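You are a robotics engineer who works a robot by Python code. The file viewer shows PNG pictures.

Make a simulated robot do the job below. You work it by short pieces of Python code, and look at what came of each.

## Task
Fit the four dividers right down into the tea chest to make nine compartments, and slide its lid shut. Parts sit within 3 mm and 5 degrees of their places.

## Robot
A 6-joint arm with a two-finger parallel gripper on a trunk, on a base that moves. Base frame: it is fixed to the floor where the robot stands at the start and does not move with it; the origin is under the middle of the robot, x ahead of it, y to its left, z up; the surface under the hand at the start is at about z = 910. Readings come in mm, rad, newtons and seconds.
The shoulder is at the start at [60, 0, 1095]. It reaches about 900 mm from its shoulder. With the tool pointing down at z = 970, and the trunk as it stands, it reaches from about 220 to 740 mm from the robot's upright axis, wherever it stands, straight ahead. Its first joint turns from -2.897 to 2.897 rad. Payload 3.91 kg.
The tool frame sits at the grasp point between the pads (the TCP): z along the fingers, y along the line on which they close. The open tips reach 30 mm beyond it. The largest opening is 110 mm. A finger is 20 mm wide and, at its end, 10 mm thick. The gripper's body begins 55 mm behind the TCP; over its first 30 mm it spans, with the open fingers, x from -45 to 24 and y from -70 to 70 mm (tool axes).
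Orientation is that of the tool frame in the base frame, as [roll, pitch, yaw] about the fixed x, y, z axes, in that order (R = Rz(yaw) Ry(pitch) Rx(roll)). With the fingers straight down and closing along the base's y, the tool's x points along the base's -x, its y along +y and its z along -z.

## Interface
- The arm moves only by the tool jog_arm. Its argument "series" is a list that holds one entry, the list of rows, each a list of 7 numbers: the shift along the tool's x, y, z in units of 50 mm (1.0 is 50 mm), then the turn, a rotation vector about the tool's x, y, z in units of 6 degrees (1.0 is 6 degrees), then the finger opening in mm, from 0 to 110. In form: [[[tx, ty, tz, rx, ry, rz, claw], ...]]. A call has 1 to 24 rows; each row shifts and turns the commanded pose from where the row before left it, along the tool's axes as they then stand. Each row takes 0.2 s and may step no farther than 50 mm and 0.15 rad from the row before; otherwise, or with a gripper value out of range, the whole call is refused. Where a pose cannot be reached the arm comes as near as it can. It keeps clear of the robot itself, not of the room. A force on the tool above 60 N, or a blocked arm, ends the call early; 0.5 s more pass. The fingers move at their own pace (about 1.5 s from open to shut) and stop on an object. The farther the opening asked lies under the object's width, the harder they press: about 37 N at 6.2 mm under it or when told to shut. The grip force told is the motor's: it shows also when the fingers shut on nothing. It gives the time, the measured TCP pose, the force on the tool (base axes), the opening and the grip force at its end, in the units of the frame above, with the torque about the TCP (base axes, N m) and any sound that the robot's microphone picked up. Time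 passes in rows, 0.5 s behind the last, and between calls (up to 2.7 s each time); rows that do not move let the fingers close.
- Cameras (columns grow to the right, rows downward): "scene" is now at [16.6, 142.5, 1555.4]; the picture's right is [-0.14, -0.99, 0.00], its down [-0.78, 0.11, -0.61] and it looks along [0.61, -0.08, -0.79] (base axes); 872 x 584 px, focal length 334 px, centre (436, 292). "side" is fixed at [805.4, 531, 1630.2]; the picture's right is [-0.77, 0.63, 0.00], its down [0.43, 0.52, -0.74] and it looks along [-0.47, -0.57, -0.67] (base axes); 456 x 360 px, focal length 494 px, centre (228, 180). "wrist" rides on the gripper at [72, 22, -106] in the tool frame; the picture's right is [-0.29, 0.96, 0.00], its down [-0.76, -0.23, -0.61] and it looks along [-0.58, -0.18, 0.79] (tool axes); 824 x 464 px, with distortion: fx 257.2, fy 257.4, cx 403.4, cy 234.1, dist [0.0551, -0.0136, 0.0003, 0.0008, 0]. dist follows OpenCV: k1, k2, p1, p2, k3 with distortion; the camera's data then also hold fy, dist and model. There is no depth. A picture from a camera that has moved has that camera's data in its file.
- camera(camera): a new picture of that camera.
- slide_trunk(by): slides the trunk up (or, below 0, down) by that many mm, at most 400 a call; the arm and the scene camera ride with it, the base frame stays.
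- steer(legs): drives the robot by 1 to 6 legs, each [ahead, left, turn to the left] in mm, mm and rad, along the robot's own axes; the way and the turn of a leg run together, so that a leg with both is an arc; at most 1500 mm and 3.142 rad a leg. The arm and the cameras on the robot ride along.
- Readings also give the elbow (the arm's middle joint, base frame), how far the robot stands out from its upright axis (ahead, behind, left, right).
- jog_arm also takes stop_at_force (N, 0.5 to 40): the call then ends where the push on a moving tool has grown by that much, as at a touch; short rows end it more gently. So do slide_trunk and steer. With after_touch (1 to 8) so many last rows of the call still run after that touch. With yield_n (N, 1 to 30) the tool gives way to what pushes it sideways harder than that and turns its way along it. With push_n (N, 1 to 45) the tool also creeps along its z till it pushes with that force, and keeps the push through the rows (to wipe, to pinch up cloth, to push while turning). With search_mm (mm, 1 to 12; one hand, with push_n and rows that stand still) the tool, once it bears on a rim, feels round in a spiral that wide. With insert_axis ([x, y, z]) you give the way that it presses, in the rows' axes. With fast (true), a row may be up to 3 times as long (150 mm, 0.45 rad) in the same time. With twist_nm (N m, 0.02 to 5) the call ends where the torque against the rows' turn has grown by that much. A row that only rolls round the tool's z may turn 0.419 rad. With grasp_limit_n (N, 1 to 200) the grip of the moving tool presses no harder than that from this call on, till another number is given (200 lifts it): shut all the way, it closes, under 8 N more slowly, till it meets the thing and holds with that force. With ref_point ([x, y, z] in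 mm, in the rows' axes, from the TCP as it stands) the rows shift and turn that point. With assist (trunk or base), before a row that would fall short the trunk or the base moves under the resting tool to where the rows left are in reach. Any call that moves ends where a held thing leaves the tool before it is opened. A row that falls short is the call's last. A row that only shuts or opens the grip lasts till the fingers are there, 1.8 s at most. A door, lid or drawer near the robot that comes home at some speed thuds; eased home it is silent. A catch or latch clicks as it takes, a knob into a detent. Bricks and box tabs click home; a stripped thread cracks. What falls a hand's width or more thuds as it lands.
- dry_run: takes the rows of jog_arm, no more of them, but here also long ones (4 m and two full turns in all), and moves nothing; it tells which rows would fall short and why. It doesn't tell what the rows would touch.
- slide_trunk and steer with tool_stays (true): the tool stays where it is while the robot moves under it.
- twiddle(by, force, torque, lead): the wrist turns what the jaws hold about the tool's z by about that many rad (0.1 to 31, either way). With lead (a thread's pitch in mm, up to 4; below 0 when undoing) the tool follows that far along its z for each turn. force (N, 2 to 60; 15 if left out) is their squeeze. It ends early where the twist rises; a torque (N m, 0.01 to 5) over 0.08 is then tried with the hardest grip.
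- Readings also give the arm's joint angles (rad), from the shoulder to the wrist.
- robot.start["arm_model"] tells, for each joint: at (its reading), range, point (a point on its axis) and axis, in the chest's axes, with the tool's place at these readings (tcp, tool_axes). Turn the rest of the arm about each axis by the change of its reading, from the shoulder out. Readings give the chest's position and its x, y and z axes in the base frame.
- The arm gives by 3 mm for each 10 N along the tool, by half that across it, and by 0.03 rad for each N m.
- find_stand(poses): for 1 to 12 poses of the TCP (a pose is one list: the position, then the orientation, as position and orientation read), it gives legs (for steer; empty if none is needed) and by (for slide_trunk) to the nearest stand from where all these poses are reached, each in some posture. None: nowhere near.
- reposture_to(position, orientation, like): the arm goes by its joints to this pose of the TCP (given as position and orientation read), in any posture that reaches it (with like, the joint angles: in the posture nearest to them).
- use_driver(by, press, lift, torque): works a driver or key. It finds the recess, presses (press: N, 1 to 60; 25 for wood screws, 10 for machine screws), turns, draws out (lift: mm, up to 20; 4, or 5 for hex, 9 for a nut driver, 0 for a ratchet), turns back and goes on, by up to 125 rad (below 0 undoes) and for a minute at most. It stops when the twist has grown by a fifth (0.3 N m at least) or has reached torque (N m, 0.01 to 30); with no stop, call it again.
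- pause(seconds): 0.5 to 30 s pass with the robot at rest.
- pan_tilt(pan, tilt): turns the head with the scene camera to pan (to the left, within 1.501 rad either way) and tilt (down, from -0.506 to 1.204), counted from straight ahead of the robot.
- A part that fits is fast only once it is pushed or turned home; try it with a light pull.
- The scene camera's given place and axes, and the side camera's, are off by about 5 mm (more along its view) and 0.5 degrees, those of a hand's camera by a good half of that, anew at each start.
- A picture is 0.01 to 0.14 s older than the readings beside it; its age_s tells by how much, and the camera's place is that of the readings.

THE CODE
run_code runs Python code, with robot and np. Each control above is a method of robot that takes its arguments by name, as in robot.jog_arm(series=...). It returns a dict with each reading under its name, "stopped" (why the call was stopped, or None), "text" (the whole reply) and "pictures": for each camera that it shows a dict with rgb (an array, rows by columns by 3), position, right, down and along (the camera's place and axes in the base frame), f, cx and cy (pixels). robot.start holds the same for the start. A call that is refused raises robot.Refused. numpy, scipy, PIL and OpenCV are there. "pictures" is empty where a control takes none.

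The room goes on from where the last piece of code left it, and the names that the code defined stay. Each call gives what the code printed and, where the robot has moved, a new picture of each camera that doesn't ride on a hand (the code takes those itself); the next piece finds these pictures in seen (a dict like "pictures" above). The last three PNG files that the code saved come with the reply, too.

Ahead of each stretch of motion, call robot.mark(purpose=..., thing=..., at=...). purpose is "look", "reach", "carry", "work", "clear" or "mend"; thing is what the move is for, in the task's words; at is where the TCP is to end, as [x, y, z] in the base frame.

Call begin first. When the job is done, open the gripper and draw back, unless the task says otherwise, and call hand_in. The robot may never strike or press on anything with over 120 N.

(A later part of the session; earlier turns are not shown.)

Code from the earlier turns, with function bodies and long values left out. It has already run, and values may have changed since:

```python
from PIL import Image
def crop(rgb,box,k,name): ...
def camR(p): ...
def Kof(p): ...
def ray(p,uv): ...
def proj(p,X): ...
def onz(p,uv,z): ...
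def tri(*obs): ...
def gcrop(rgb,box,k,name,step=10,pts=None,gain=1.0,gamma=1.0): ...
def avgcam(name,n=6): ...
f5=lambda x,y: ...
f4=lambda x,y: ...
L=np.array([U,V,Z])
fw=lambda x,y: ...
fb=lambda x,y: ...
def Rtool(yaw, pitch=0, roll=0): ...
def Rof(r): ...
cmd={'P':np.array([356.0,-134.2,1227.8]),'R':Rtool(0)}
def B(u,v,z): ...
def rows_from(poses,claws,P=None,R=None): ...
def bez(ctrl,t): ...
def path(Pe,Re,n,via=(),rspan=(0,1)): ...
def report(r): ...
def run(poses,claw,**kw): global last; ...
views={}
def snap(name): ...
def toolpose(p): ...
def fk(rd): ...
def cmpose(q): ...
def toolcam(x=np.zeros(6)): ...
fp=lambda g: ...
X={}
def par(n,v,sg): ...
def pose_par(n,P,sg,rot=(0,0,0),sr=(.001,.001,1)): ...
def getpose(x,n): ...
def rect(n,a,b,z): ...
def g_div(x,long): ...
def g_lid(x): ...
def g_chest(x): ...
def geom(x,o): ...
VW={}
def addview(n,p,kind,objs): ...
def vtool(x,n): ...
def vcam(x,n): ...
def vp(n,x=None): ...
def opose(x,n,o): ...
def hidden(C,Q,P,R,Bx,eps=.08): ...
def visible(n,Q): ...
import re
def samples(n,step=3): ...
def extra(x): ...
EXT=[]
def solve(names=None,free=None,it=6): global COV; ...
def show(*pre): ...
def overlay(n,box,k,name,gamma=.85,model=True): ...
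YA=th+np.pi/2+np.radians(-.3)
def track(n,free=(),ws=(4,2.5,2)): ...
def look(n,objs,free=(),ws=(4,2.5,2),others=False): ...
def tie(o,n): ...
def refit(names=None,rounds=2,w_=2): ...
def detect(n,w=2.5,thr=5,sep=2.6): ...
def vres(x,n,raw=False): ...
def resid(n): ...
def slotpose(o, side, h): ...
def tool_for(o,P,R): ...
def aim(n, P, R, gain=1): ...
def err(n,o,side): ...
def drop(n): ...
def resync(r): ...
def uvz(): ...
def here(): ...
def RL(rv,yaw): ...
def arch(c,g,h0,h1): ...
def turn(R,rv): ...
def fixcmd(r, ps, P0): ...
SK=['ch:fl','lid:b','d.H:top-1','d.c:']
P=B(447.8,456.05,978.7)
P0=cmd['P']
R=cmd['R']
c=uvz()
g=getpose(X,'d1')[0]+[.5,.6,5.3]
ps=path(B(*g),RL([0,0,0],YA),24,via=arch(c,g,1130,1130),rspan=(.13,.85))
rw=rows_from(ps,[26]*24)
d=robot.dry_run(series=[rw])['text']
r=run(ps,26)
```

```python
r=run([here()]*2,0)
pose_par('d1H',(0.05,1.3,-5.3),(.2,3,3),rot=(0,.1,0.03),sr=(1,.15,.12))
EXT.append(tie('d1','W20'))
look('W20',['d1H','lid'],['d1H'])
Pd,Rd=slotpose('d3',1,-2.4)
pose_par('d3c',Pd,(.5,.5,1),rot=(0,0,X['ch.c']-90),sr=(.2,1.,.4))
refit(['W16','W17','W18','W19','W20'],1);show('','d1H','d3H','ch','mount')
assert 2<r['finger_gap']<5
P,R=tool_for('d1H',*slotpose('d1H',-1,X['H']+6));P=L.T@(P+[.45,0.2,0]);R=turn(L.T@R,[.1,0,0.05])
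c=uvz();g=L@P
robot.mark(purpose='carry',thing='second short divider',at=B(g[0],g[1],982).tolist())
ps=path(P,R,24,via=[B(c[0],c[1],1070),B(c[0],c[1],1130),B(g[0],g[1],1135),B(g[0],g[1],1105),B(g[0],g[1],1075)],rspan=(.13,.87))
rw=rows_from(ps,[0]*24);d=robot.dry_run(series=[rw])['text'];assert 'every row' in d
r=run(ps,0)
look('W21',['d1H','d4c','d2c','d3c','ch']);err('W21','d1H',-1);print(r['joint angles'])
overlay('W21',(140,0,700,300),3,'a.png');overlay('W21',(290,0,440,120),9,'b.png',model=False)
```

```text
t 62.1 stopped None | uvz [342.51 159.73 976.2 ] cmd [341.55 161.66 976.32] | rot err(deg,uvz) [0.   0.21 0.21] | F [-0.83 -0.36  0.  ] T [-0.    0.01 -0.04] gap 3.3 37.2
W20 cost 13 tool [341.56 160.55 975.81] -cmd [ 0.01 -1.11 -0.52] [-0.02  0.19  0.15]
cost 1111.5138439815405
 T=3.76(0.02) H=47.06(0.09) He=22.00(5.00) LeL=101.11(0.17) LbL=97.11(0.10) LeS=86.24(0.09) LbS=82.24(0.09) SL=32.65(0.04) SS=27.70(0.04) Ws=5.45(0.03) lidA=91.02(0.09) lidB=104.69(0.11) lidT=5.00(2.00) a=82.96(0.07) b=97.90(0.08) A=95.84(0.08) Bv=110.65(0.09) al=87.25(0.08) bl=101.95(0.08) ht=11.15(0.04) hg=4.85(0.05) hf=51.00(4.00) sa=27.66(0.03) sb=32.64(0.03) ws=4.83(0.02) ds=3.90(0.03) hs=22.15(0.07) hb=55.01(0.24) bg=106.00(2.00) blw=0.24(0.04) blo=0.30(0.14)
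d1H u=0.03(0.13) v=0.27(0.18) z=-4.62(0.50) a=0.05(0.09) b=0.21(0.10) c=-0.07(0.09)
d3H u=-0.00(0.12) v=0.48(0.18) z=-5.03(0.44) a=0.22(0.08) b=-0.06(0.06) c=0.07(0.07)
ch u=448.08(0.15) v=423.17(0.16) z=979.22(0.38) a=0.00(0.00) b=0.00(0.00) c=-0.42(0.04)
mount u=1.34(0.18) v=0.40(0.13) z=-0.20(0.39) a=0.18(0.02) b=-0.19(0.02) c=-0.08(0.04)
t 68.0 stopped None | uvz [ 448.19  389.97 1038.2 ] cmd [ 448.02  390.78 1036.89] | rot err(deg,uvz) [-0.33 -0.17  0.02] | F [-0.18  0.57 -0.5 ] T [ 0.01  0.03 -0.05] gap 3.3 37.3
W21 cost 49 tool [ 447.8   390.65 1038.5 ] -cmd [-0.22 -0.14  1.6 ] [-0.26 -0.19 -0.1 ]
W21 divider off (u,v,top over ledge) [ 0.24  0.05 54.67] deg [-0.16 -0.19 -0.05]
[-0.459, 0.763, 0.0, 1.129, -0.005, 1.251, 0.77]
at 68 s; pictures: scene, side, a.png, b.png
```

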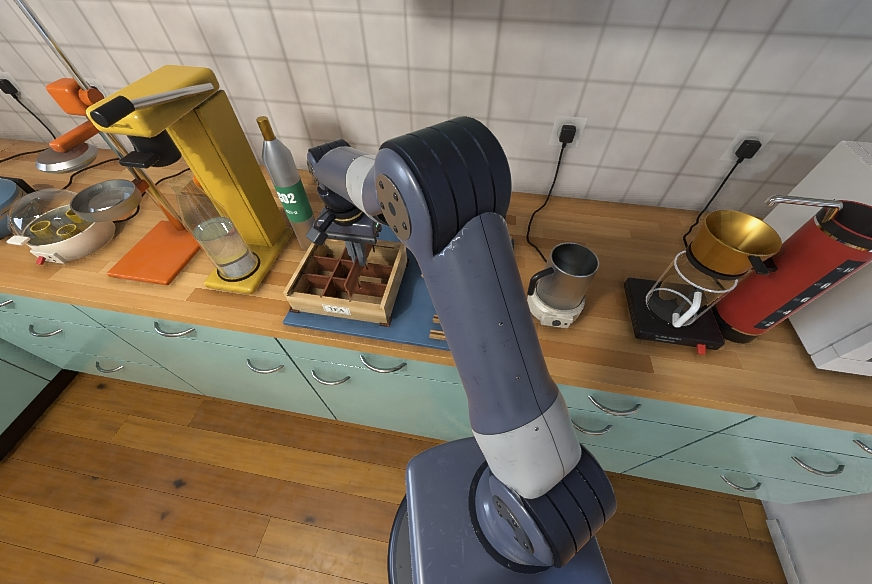

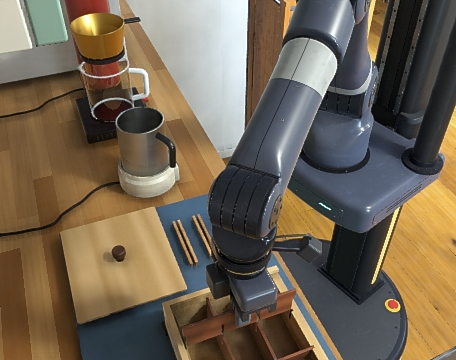

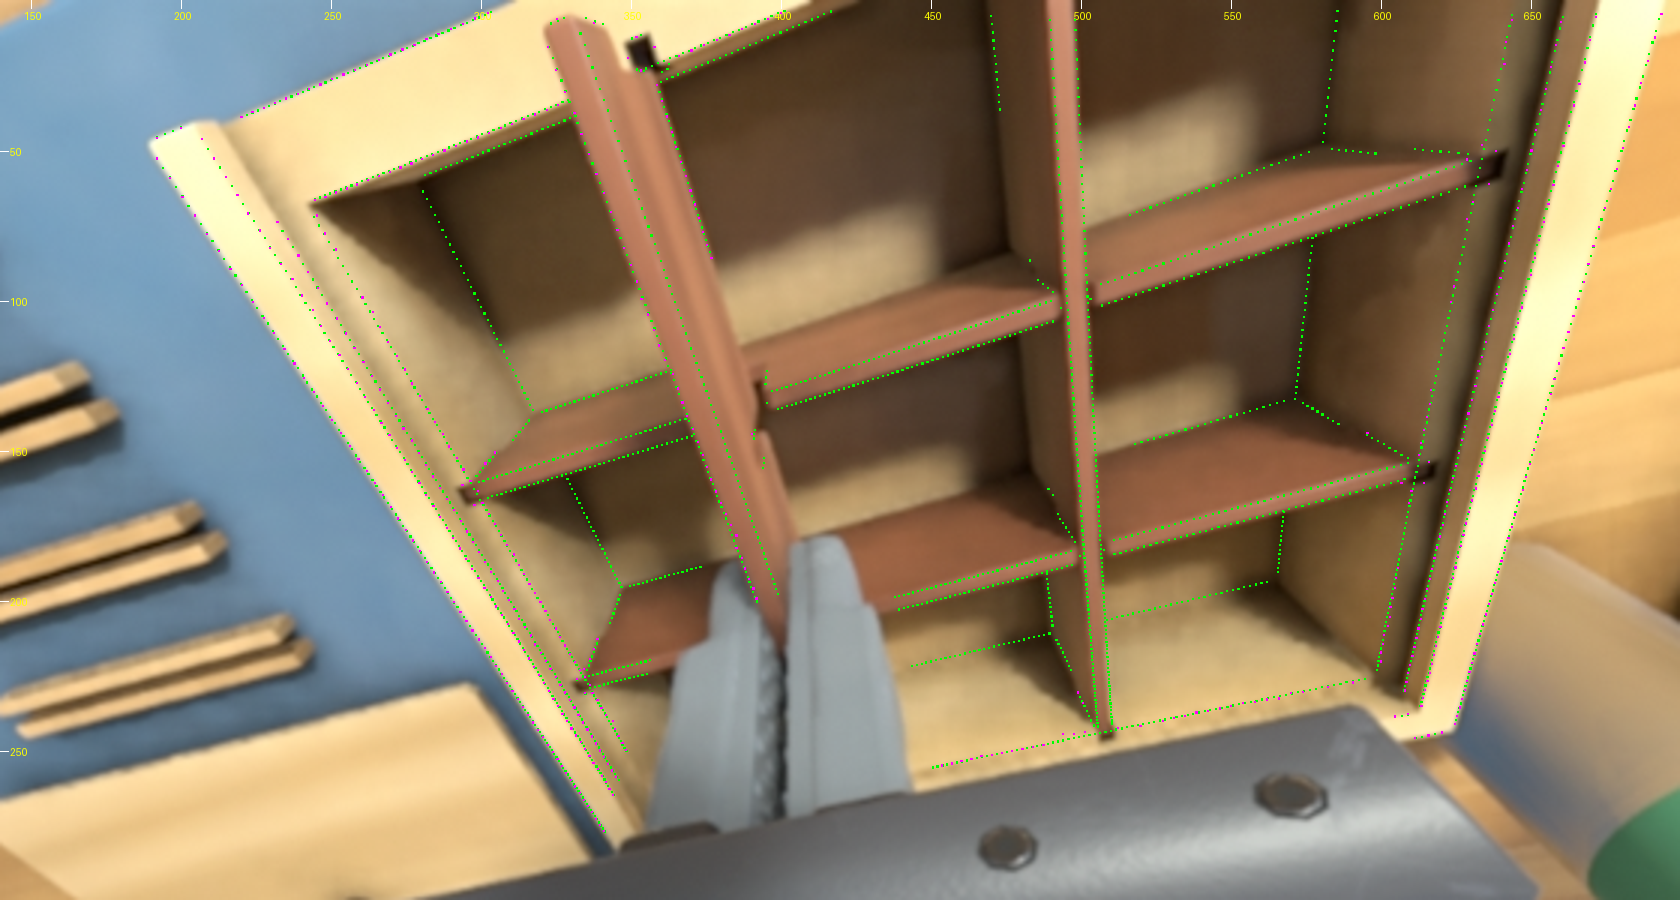

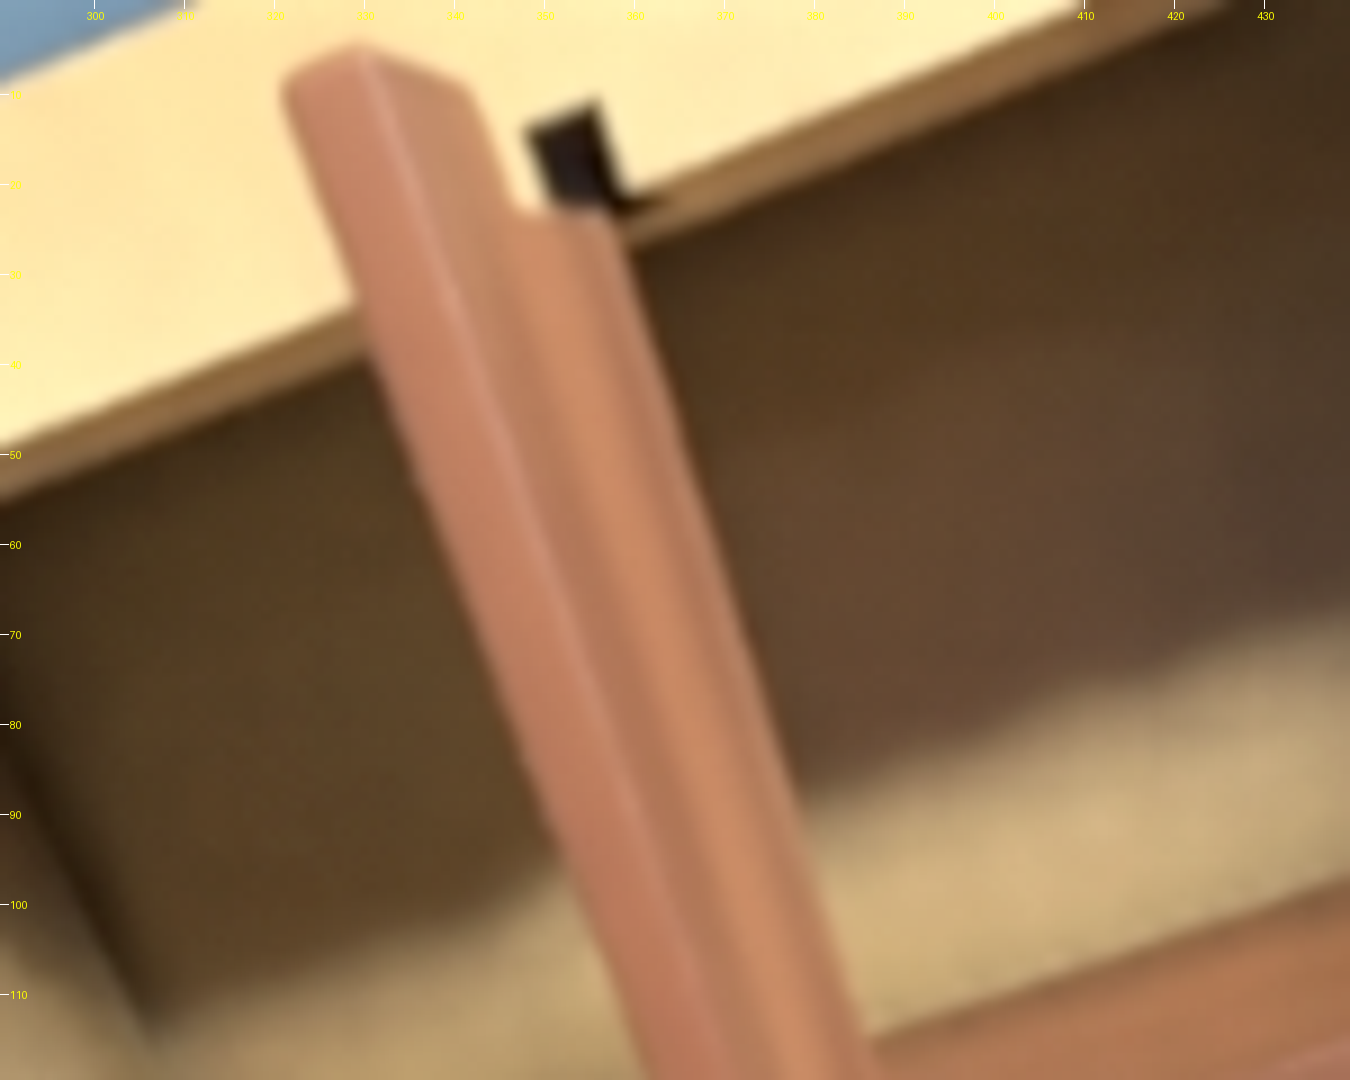

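```python
P0=cmd['P'];P=P0.copy();P[2]=978.2;R=cmd['R']
ps=[(P+[0,0,dz],R) for dz in (56.5,53,49,45,40.5,36,31.5,27.5,24,20.5,16.5,12,8,5,3,1.5,0)]
r=run(ps,0,stop_at_force=6);fixcmd(r,ps,P0)
look('W22',['d1H','d4c','d2c','d3c','ch']);err('W22','d1H',-1);print(r['joint angles'])
overlay('W22',(140,0,700,300),3,'a.png')
```

```text
t 70.8 stopped stopped in row 12: the force on the tool changed by as much as was asked; the commanded pose now lies on the row's line, as far along as the tool got | uvz [ 448.65  390.85 1002.3 ] cmd [448.02 390.78 978.2 ] | rot err(deg,uvz) [-0.33 -0.17  0.02] | F [ 0.67  0.21 -0.2 ] T [ 0.01 -0.05 -0.01] gap 3.3 36.9
aim now [448.02 390.78 994.7 ] 0.0
W22 cost 56 tool [ 448.26  391.18 1003.39] -cmd [0.23 0.4  8.69] [-0.36 -0.15 -0.17]
W22 divider off (u,v,top over ledge) [ 0.69  0.58 19.56] deg [-0.26 -0.15 -0.12]
[-0.459, 0.808, 0.0, 1.164, -0.005, 1.173, 0.77]
at 71 s; pictures: scene, side, a.png
```

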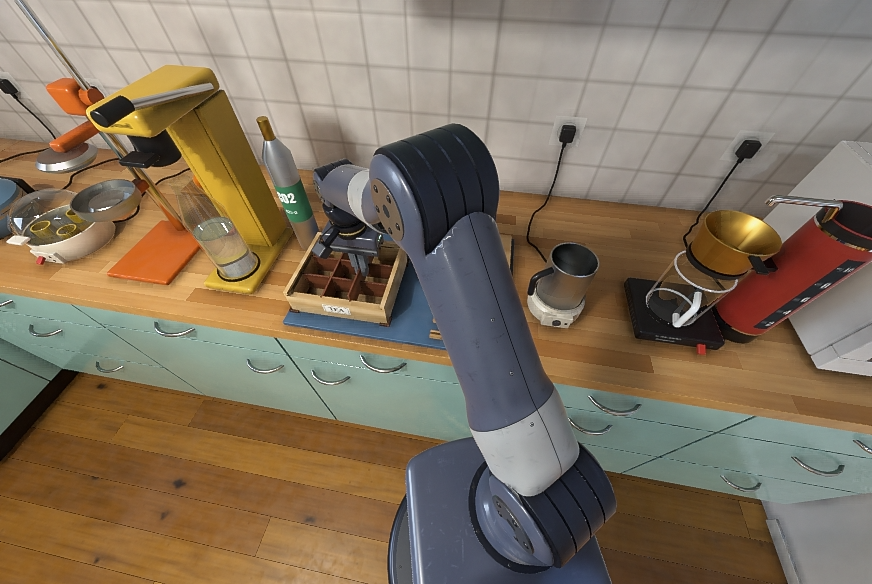

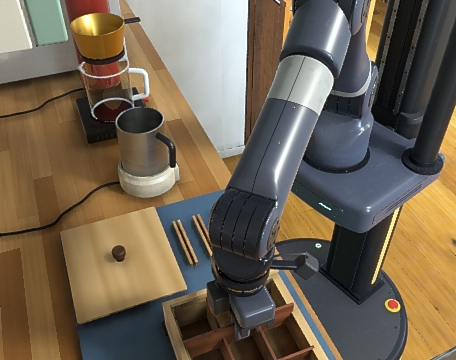

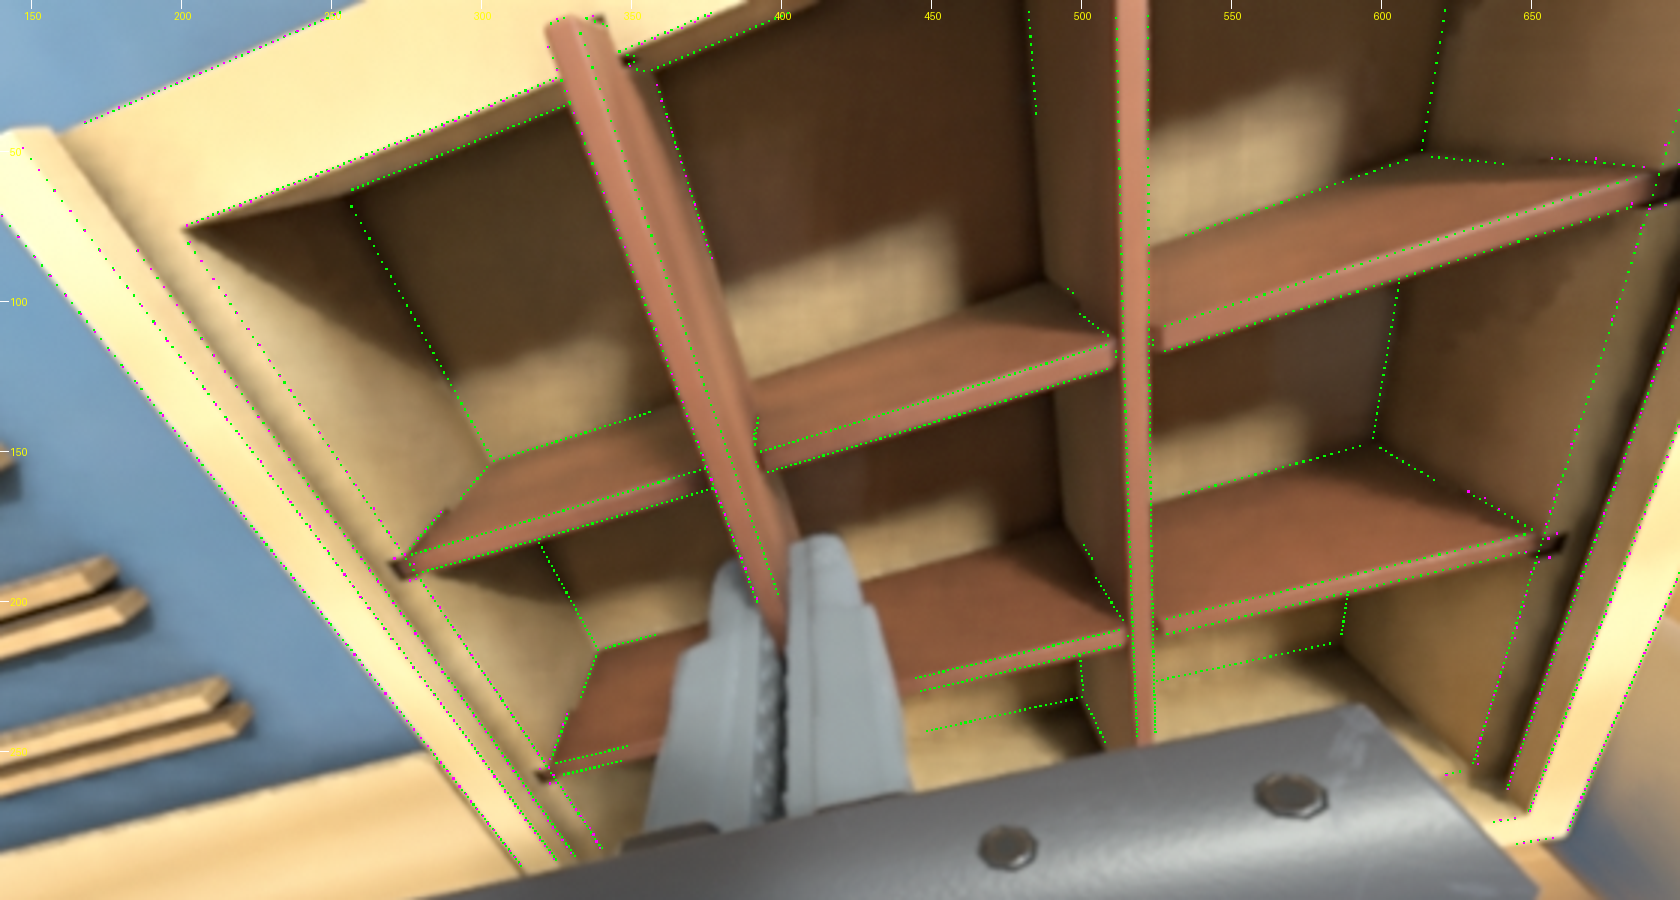

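```python
def fixcmd(r,ps,P0):
    m=re.match(r'stopped in row (\d+)',r['stopped'] or '')
    if not m:return
    i=int(m.group(1))-1;a=ps[i-1][0] if i else P0;b=ps[i][0];d=b-a
    Pm=(np.array(r['position'])+fk(r)[0])/2
    t=(Pm-a)@d/(d@d+1e-9);cmd['P']=a+t*d;cmd['R']=ps[i][1];print('aim now',uvz(),t)
cmd['P']=cmd['P'].copy();cmd['P'][2]=1002.8
P0=cmd['P'];P=P0+B(-.55,-.6,0);P[2]=977.7;R=turn(cmd['R'],[.1,.1,0.05])
ps=[(P+[0,0,dz],R) for dz in (25.6,25,23.5,21,18,14,10,7,4.5,3,1.5,0)]
r=run(ps,0,stop_at_force=6);fixcmd(r,ps,P0)
look('W23',['d1H','d4c','d2c','d3c','ch']);err('W23','d1H',-1);print(r['joint angles'])
overlay('W23',(100,0,740,300),3,'a.png',model=False)
```

```text
t 73.6 stopped stopped in row 11: the force on the tool changed by as much as was asked; the commanded pose now lies on the row's line, as far along as the tool got | uvz [448.31 389.27 981.8 ] cmd [447.47 390.18 977.7 ] | rot err(deg,uvz) [ 0.04 -0.04 -0.09] | F [ 0.44 -0.39 -0.2 ] T [-0.01  0.01 -0.04] gap 3.3 36.7
aim now [447.47 390.18 981.26] -0.3731189419586377
W23 cost 62 tool [447.41 390.18 981.98] -cmd [-0.06  0.    0.73] [-0.02 -0.12 -0.17]
W23 divider off (u,v,top over ledge) [-0.16 -0.39 -1.85] deg [ 0.18 -0.02 -0.07]
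[-0.456, 0.833, 0.0, 1.192, 0.002, 1.117, 0.764]
at 74 s; pictures: scene, side, a.png
```

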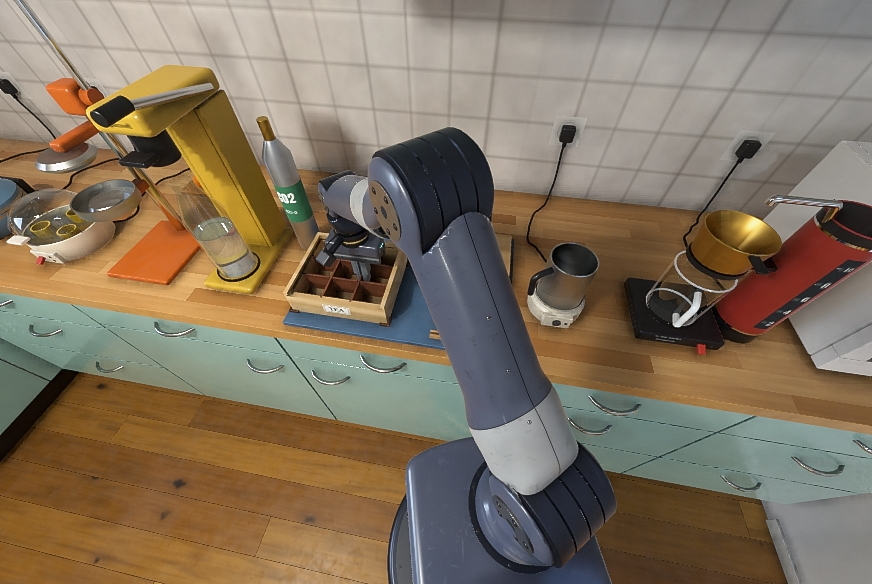

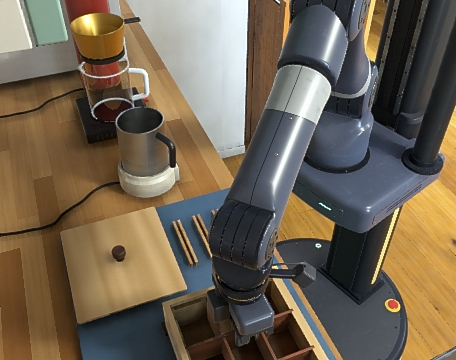

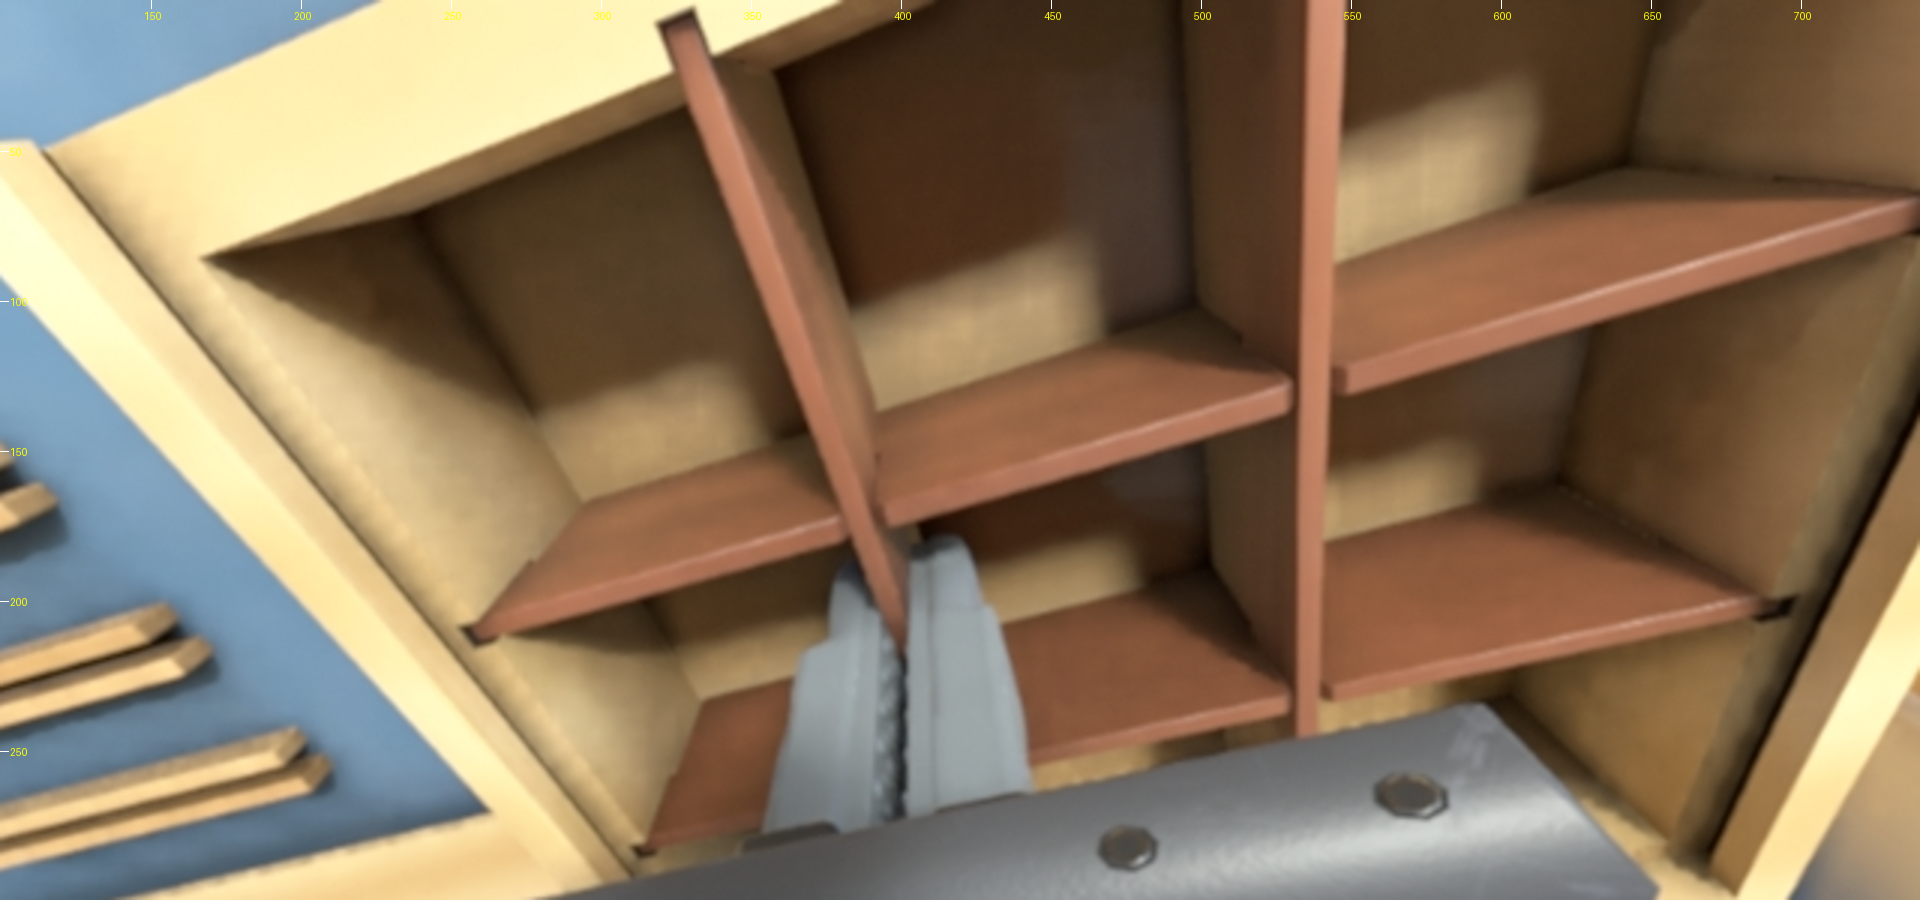

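```python
def montage(items,name):
    ims=[]
    for it in items:
        n,box,k=it[:3];pts=it[3] if len(it)>3 else None
        gcrop(VW[n]['p']['rgb'],box,k,'t.bmp',gamma=it[4] if len(it)>4 else 1,pts=None if pts is None else proj(vp(n),pts));ims.append(Image.open('t.bmp').copy())
    W=Image.new('RGB',(sum(i.width for i in ims),max(i.height for i in ims)));x=0
    for i in ims:W.paste(i,(x,0));x+=i.width
    W.save(name)
Pc,Rc=getpose(X,'ch');A=X['A']
mp=np.array([Pc+Rc@np.array(q) for sy in(-1,1) for q in [(-A,sy*X['bl'],X['ht']),(-A,sy*X['bl'],X['hg']),(-A,sy*106,0),(-A+10,sy*X['bl'],X['hg']),(-A+20,sy*X['bl'],X['hg']),(-A+10,sy*106,0),(-A+20,sy*106,0),(-A,sy*X['Bv'],X['ht'])]])
montage([('W4',(510,205,560,245),14,mp,1.4),('D0',(255,258,290,290),16,mp,1.6),('S0',(278,280,302,305),18,mp,1.2)],'a.png')
montage([('W21',(180,25,260,85),8,mp,2),('W22',(130,30,220,95),7,mp,2),('W23',(75,35,165,110),7,mp,2)],'b.png')
Pl,Rl=getpose(X,'lid');print(Pl,X['lid.c'])
def circ(r,z,n=24,c=(0,0)):return [Pl+Rl@np.array([c[0]+r*np.cos(a),c[1]+r*np.sin(a),z]) for a in np.linspace(0,2*np.pi,n,endpoint=False)]
kp=np.array(circ(7,0)+circ(11,12)+circ(11,24))
montage([('W19',(40,250,125,315),8,kp,.8),('W13',(135,230,215,295),8,kp,.8),('W2',(222,185,280,240),9,kp,.8)],'c.png')
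```

```text
[581.5  158.86 936.81] -0.4241352762686948
at 74 s; pictures: a.png, b.png, c.png
```

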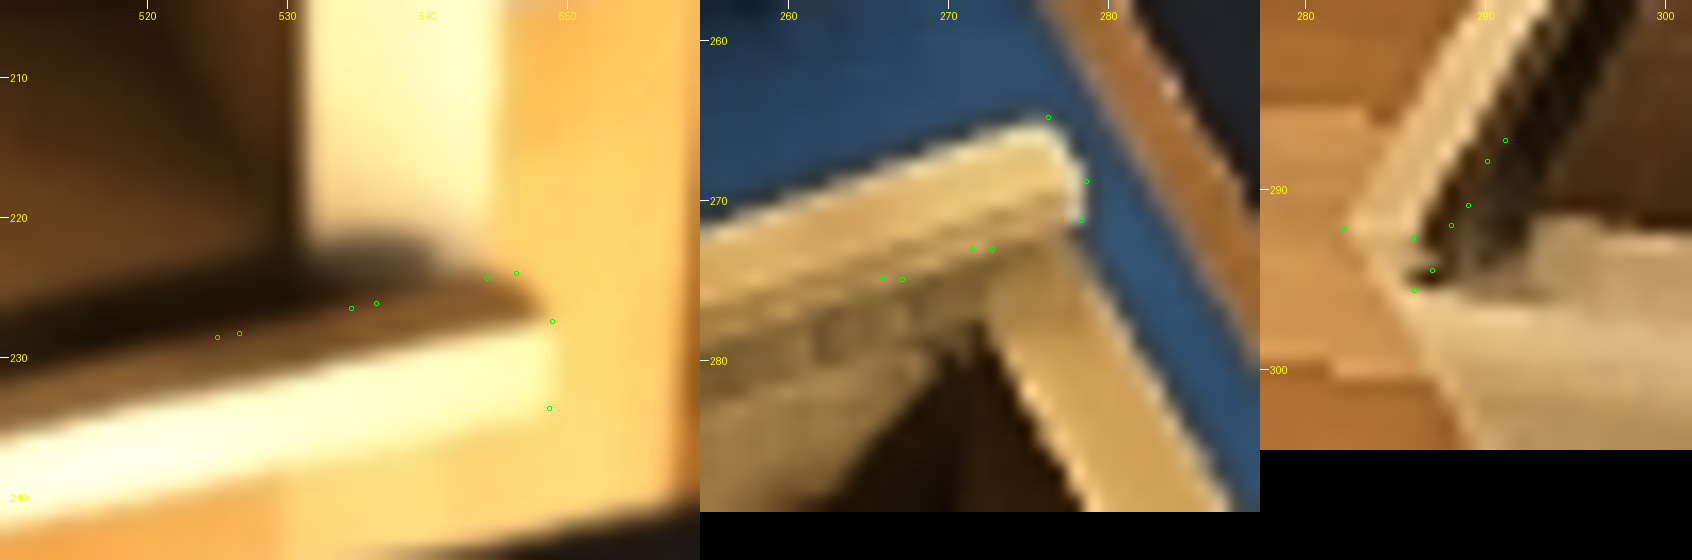

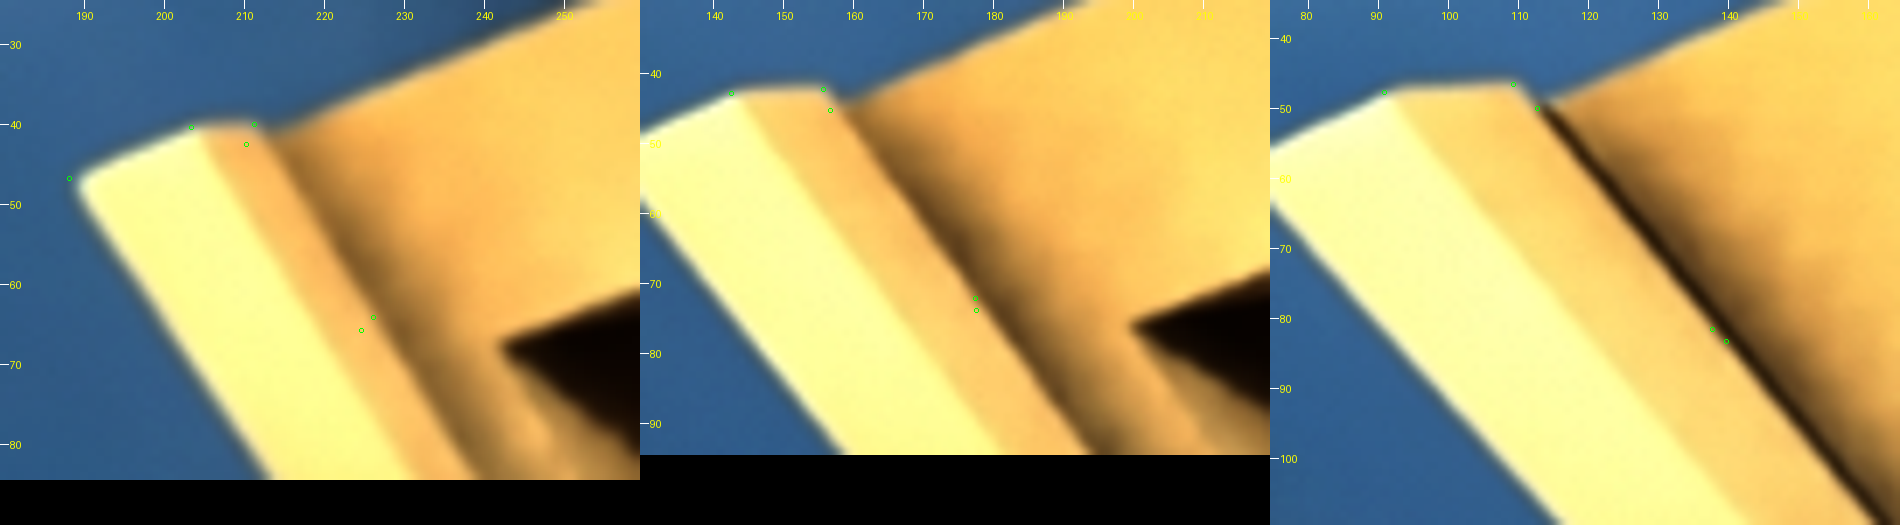

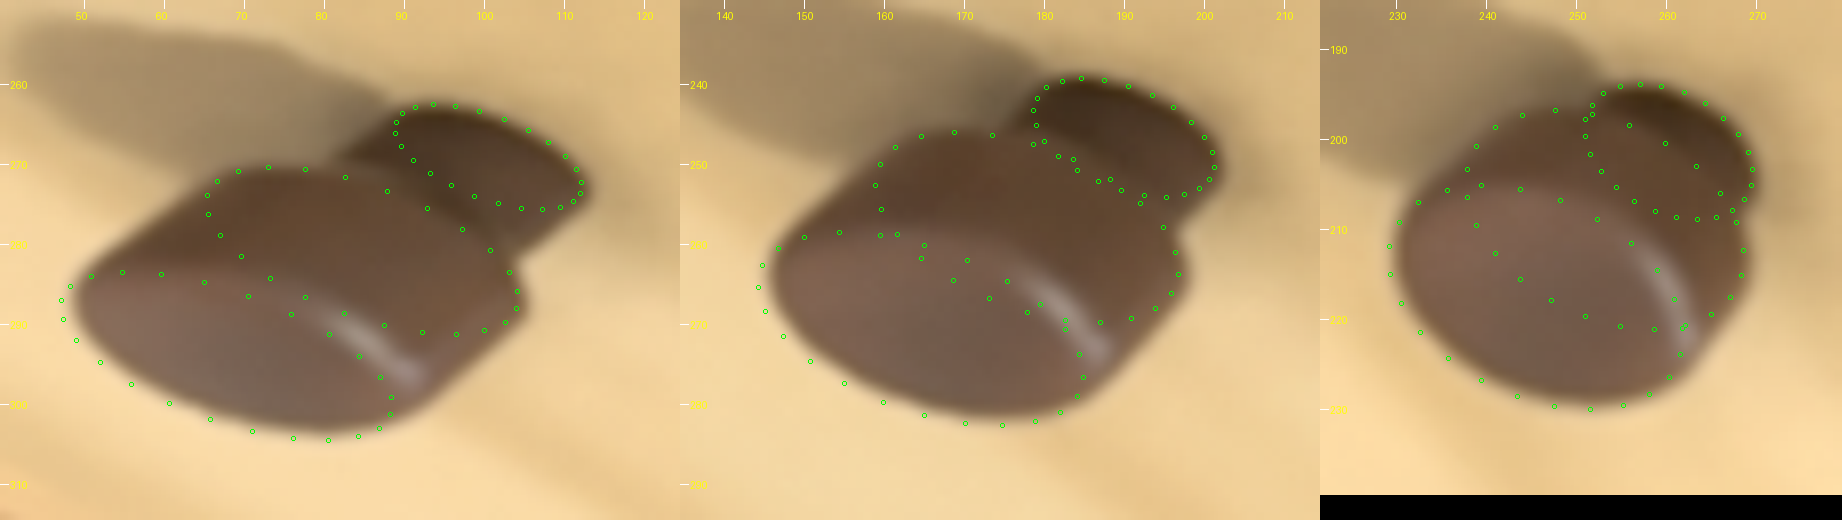

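```python
X['lidT']=4
for n in('W8','W9','W13','W14','W19','W20','D0'):VW[n]['skip']=[z for z in VW[n]['skip'] if z!='lid:b']
refit(['W8','W9','W13','W14','W19','W20','D0','W21','W22','W23'],1);show('','lid','ch','mount');resid('W19');resid('W8')
cmd['P']=cmd['P']+[0,0,.5]
robot.mark(purpose='clear',thing='second short divider',at=cmd['P'].tolist())
r=run([here()],22)
c=uvz();g=getpose(X,'lid')[0]+[0.1,1.0,34]
robot.mark(purpose='reach',thing='lid',at=B(*g).tolist())
assert r['finger_gap']>18
ps=path(B(*g),RL([0.1,-.05,-.2],YA),24,via=arch(c,g,1130,1110),rspan=(.13,.87))
cl=[22]*5+[40]*19
rw=rows_from(ps,cl);d=robot.dry_run(series=[rw])['text'];print(d);assert 'every row' in d
r=run(ps,cl)
SK=['ch:fl','lid:b','d.c:']
look('W24',['lid']);cmpose(views['W24'])
print(getpose(X,'lid')[0])
overlay('W24',(100,0,740,330),3,'a.png')
gcrop(avgcam('scene',2)['rgb'],(275,210,415,330),8,'b.png')
gcrop(avgcam('side',2)['rgb'],(150,250,340,360),7,'c.png')
```

```text
cost 1277.1298947430041
 T=3.76(0.02) H=47.08(0.09) He=22.00(5.00) LeL=101.14(0.17) LbL=97.14(0.10) LeS=86.19(0.10) LbS=82.18(0.10) SL=32.65(0.04) SS=27.69(0.04) Ws=5.44(0.03) lidA=91.03(0.09) lidB=104.70(0.11) lidT=3.51(0.07) a=82.95(0.07) b=97.95(0.08) A=95.84(0.08) Bv=110.68(0.09) al=87.23(0.08) bl=102.00(0.08) ht=11.16(0.03) hg=4.83(0.04) hf=51.00(4.00) sa=27.64(0.03) sb=32.65(0.03) ws=4.84(0.02) ds=3.92(0.02) hs=22.12(0.07) hb=54.97(0.24) bg=106.00(2.00) blw=0.22(0.04) blo=0.30(0.14)
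lid u=581.48(0.23) v=158.68(0.22) z=937.00(0.41) a=0.00(0.00) b=0.00(0.00) c=-0.45(0.05)
ch u=448.11(0.14) v=423.05(0.14) z=979.27(0.38) a=0.00(0.00) b=0.00(0.00) c=-0.40(0.04)
mount u=1.50(0.17) v=0.47(0.12) z=-0.34(0.38) a=0.19(0.02) b=-0.20(0.02) c=-0.06(0.04)
W19 d1:top-10 n56 0.07; d1:ear-1-1 n1 0.16; d1:end-1-1 n1 0.27; d1:bot-1-1 n13 0.26; d1:slot-1-1-1 n1 0.36; d1:slot-11-1 n1 0.51; d1:slot-111 n1 1.25; d1:top10 n62 -0.04; d1:tip-1 n1 0.41; lid:tF n56 0.02; lid:tB n10 -0.07; lid:tR n3 -0.02; lid:tL n10 -0.07; lid:bF n57 -0.01
W8 d1:top-10 n58 0.11; d1:top10 n57 -0.59; d1:bot1-1 n11 -0.18; d1:slot1-1-1 n1 -0.11; d1:slot11-1 n1 1.58; d1:slot111 n1 -1.20; d2:top-10 n32 -0.13; d2:top-11 n14 -0.24; d2:bot-1-1 n17 -0.12; d2:slot-1-1-1 n3 -0.10; d2:slot-1-11 n4 0.15; d2:slot-11-1 n2 1.35; d2:slot-111 n2 0.12; d2:top10 n37 0.10; d2:top11 n30 0.22; d2:st-1-1 n1 0.12; d2:slot1-11 n3 0.34; d2:st-11 n1 1.50; d2:st1-1 n1 0.69; d2:slot111 n1 -0.30; d2:st11 n1 1.55; d3:top-10 n40 -0.04; d3:ear-1-1 n4 0.11; d3:end-1-1 n4 -0.17; d3:bot-1-1 n12 -0.17; d3:slot-1-1-1 n1 -0.27; d3:top10 n42 0.10; d3:tip-1 n1 -0.10; lid:tF n62 0.07; lid:tB n28 -0.01; lid:tR n11 -0.09; lid:tL n5 0.18; lid:bF n63 0.05
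t 74.1 stopped None | uvz [447.96 389.38 981.9 ] cmd [447.47 390.18 981.76] | rot err(deg,uvz) [-0.03 -0.04 -0.09] | F [-0.55 -0.59 -0.3 ] T [ 0.01 -0.01 -0.02] gap 22.4 0.1
every row is in reach
t 79.3 stopped None | uvz [581.79 158.95 971.6 ] cmd [581.58 159.68 971.  ] | rot err(deg,uvz) [-0.33 -0.1   0.07] | F [-0.33  0.73  0.6 ] T [0.01 0.01 0.01] gap 40.4 0.1
W24 cost 11 tool [582.39 159.34 970.47] -cmd [ 0.81 -0.34 -0.53] [-0.24 -0.03  0.03]
cam [582.03 160.04 972.34] -cmd [0.45 0.35 1.35] [-0.16 -0.01  0.08] fk [ 0.25  0.04 -0.81] [-0.26  0.02  0.  ] read [ 0.21 -0.73  0.6 ] [-0.33 -0.1   0.07]
[581.48 158.68 937.  ]
at 79 s; pictures: scene, side, a.png, b.png, c.png
```

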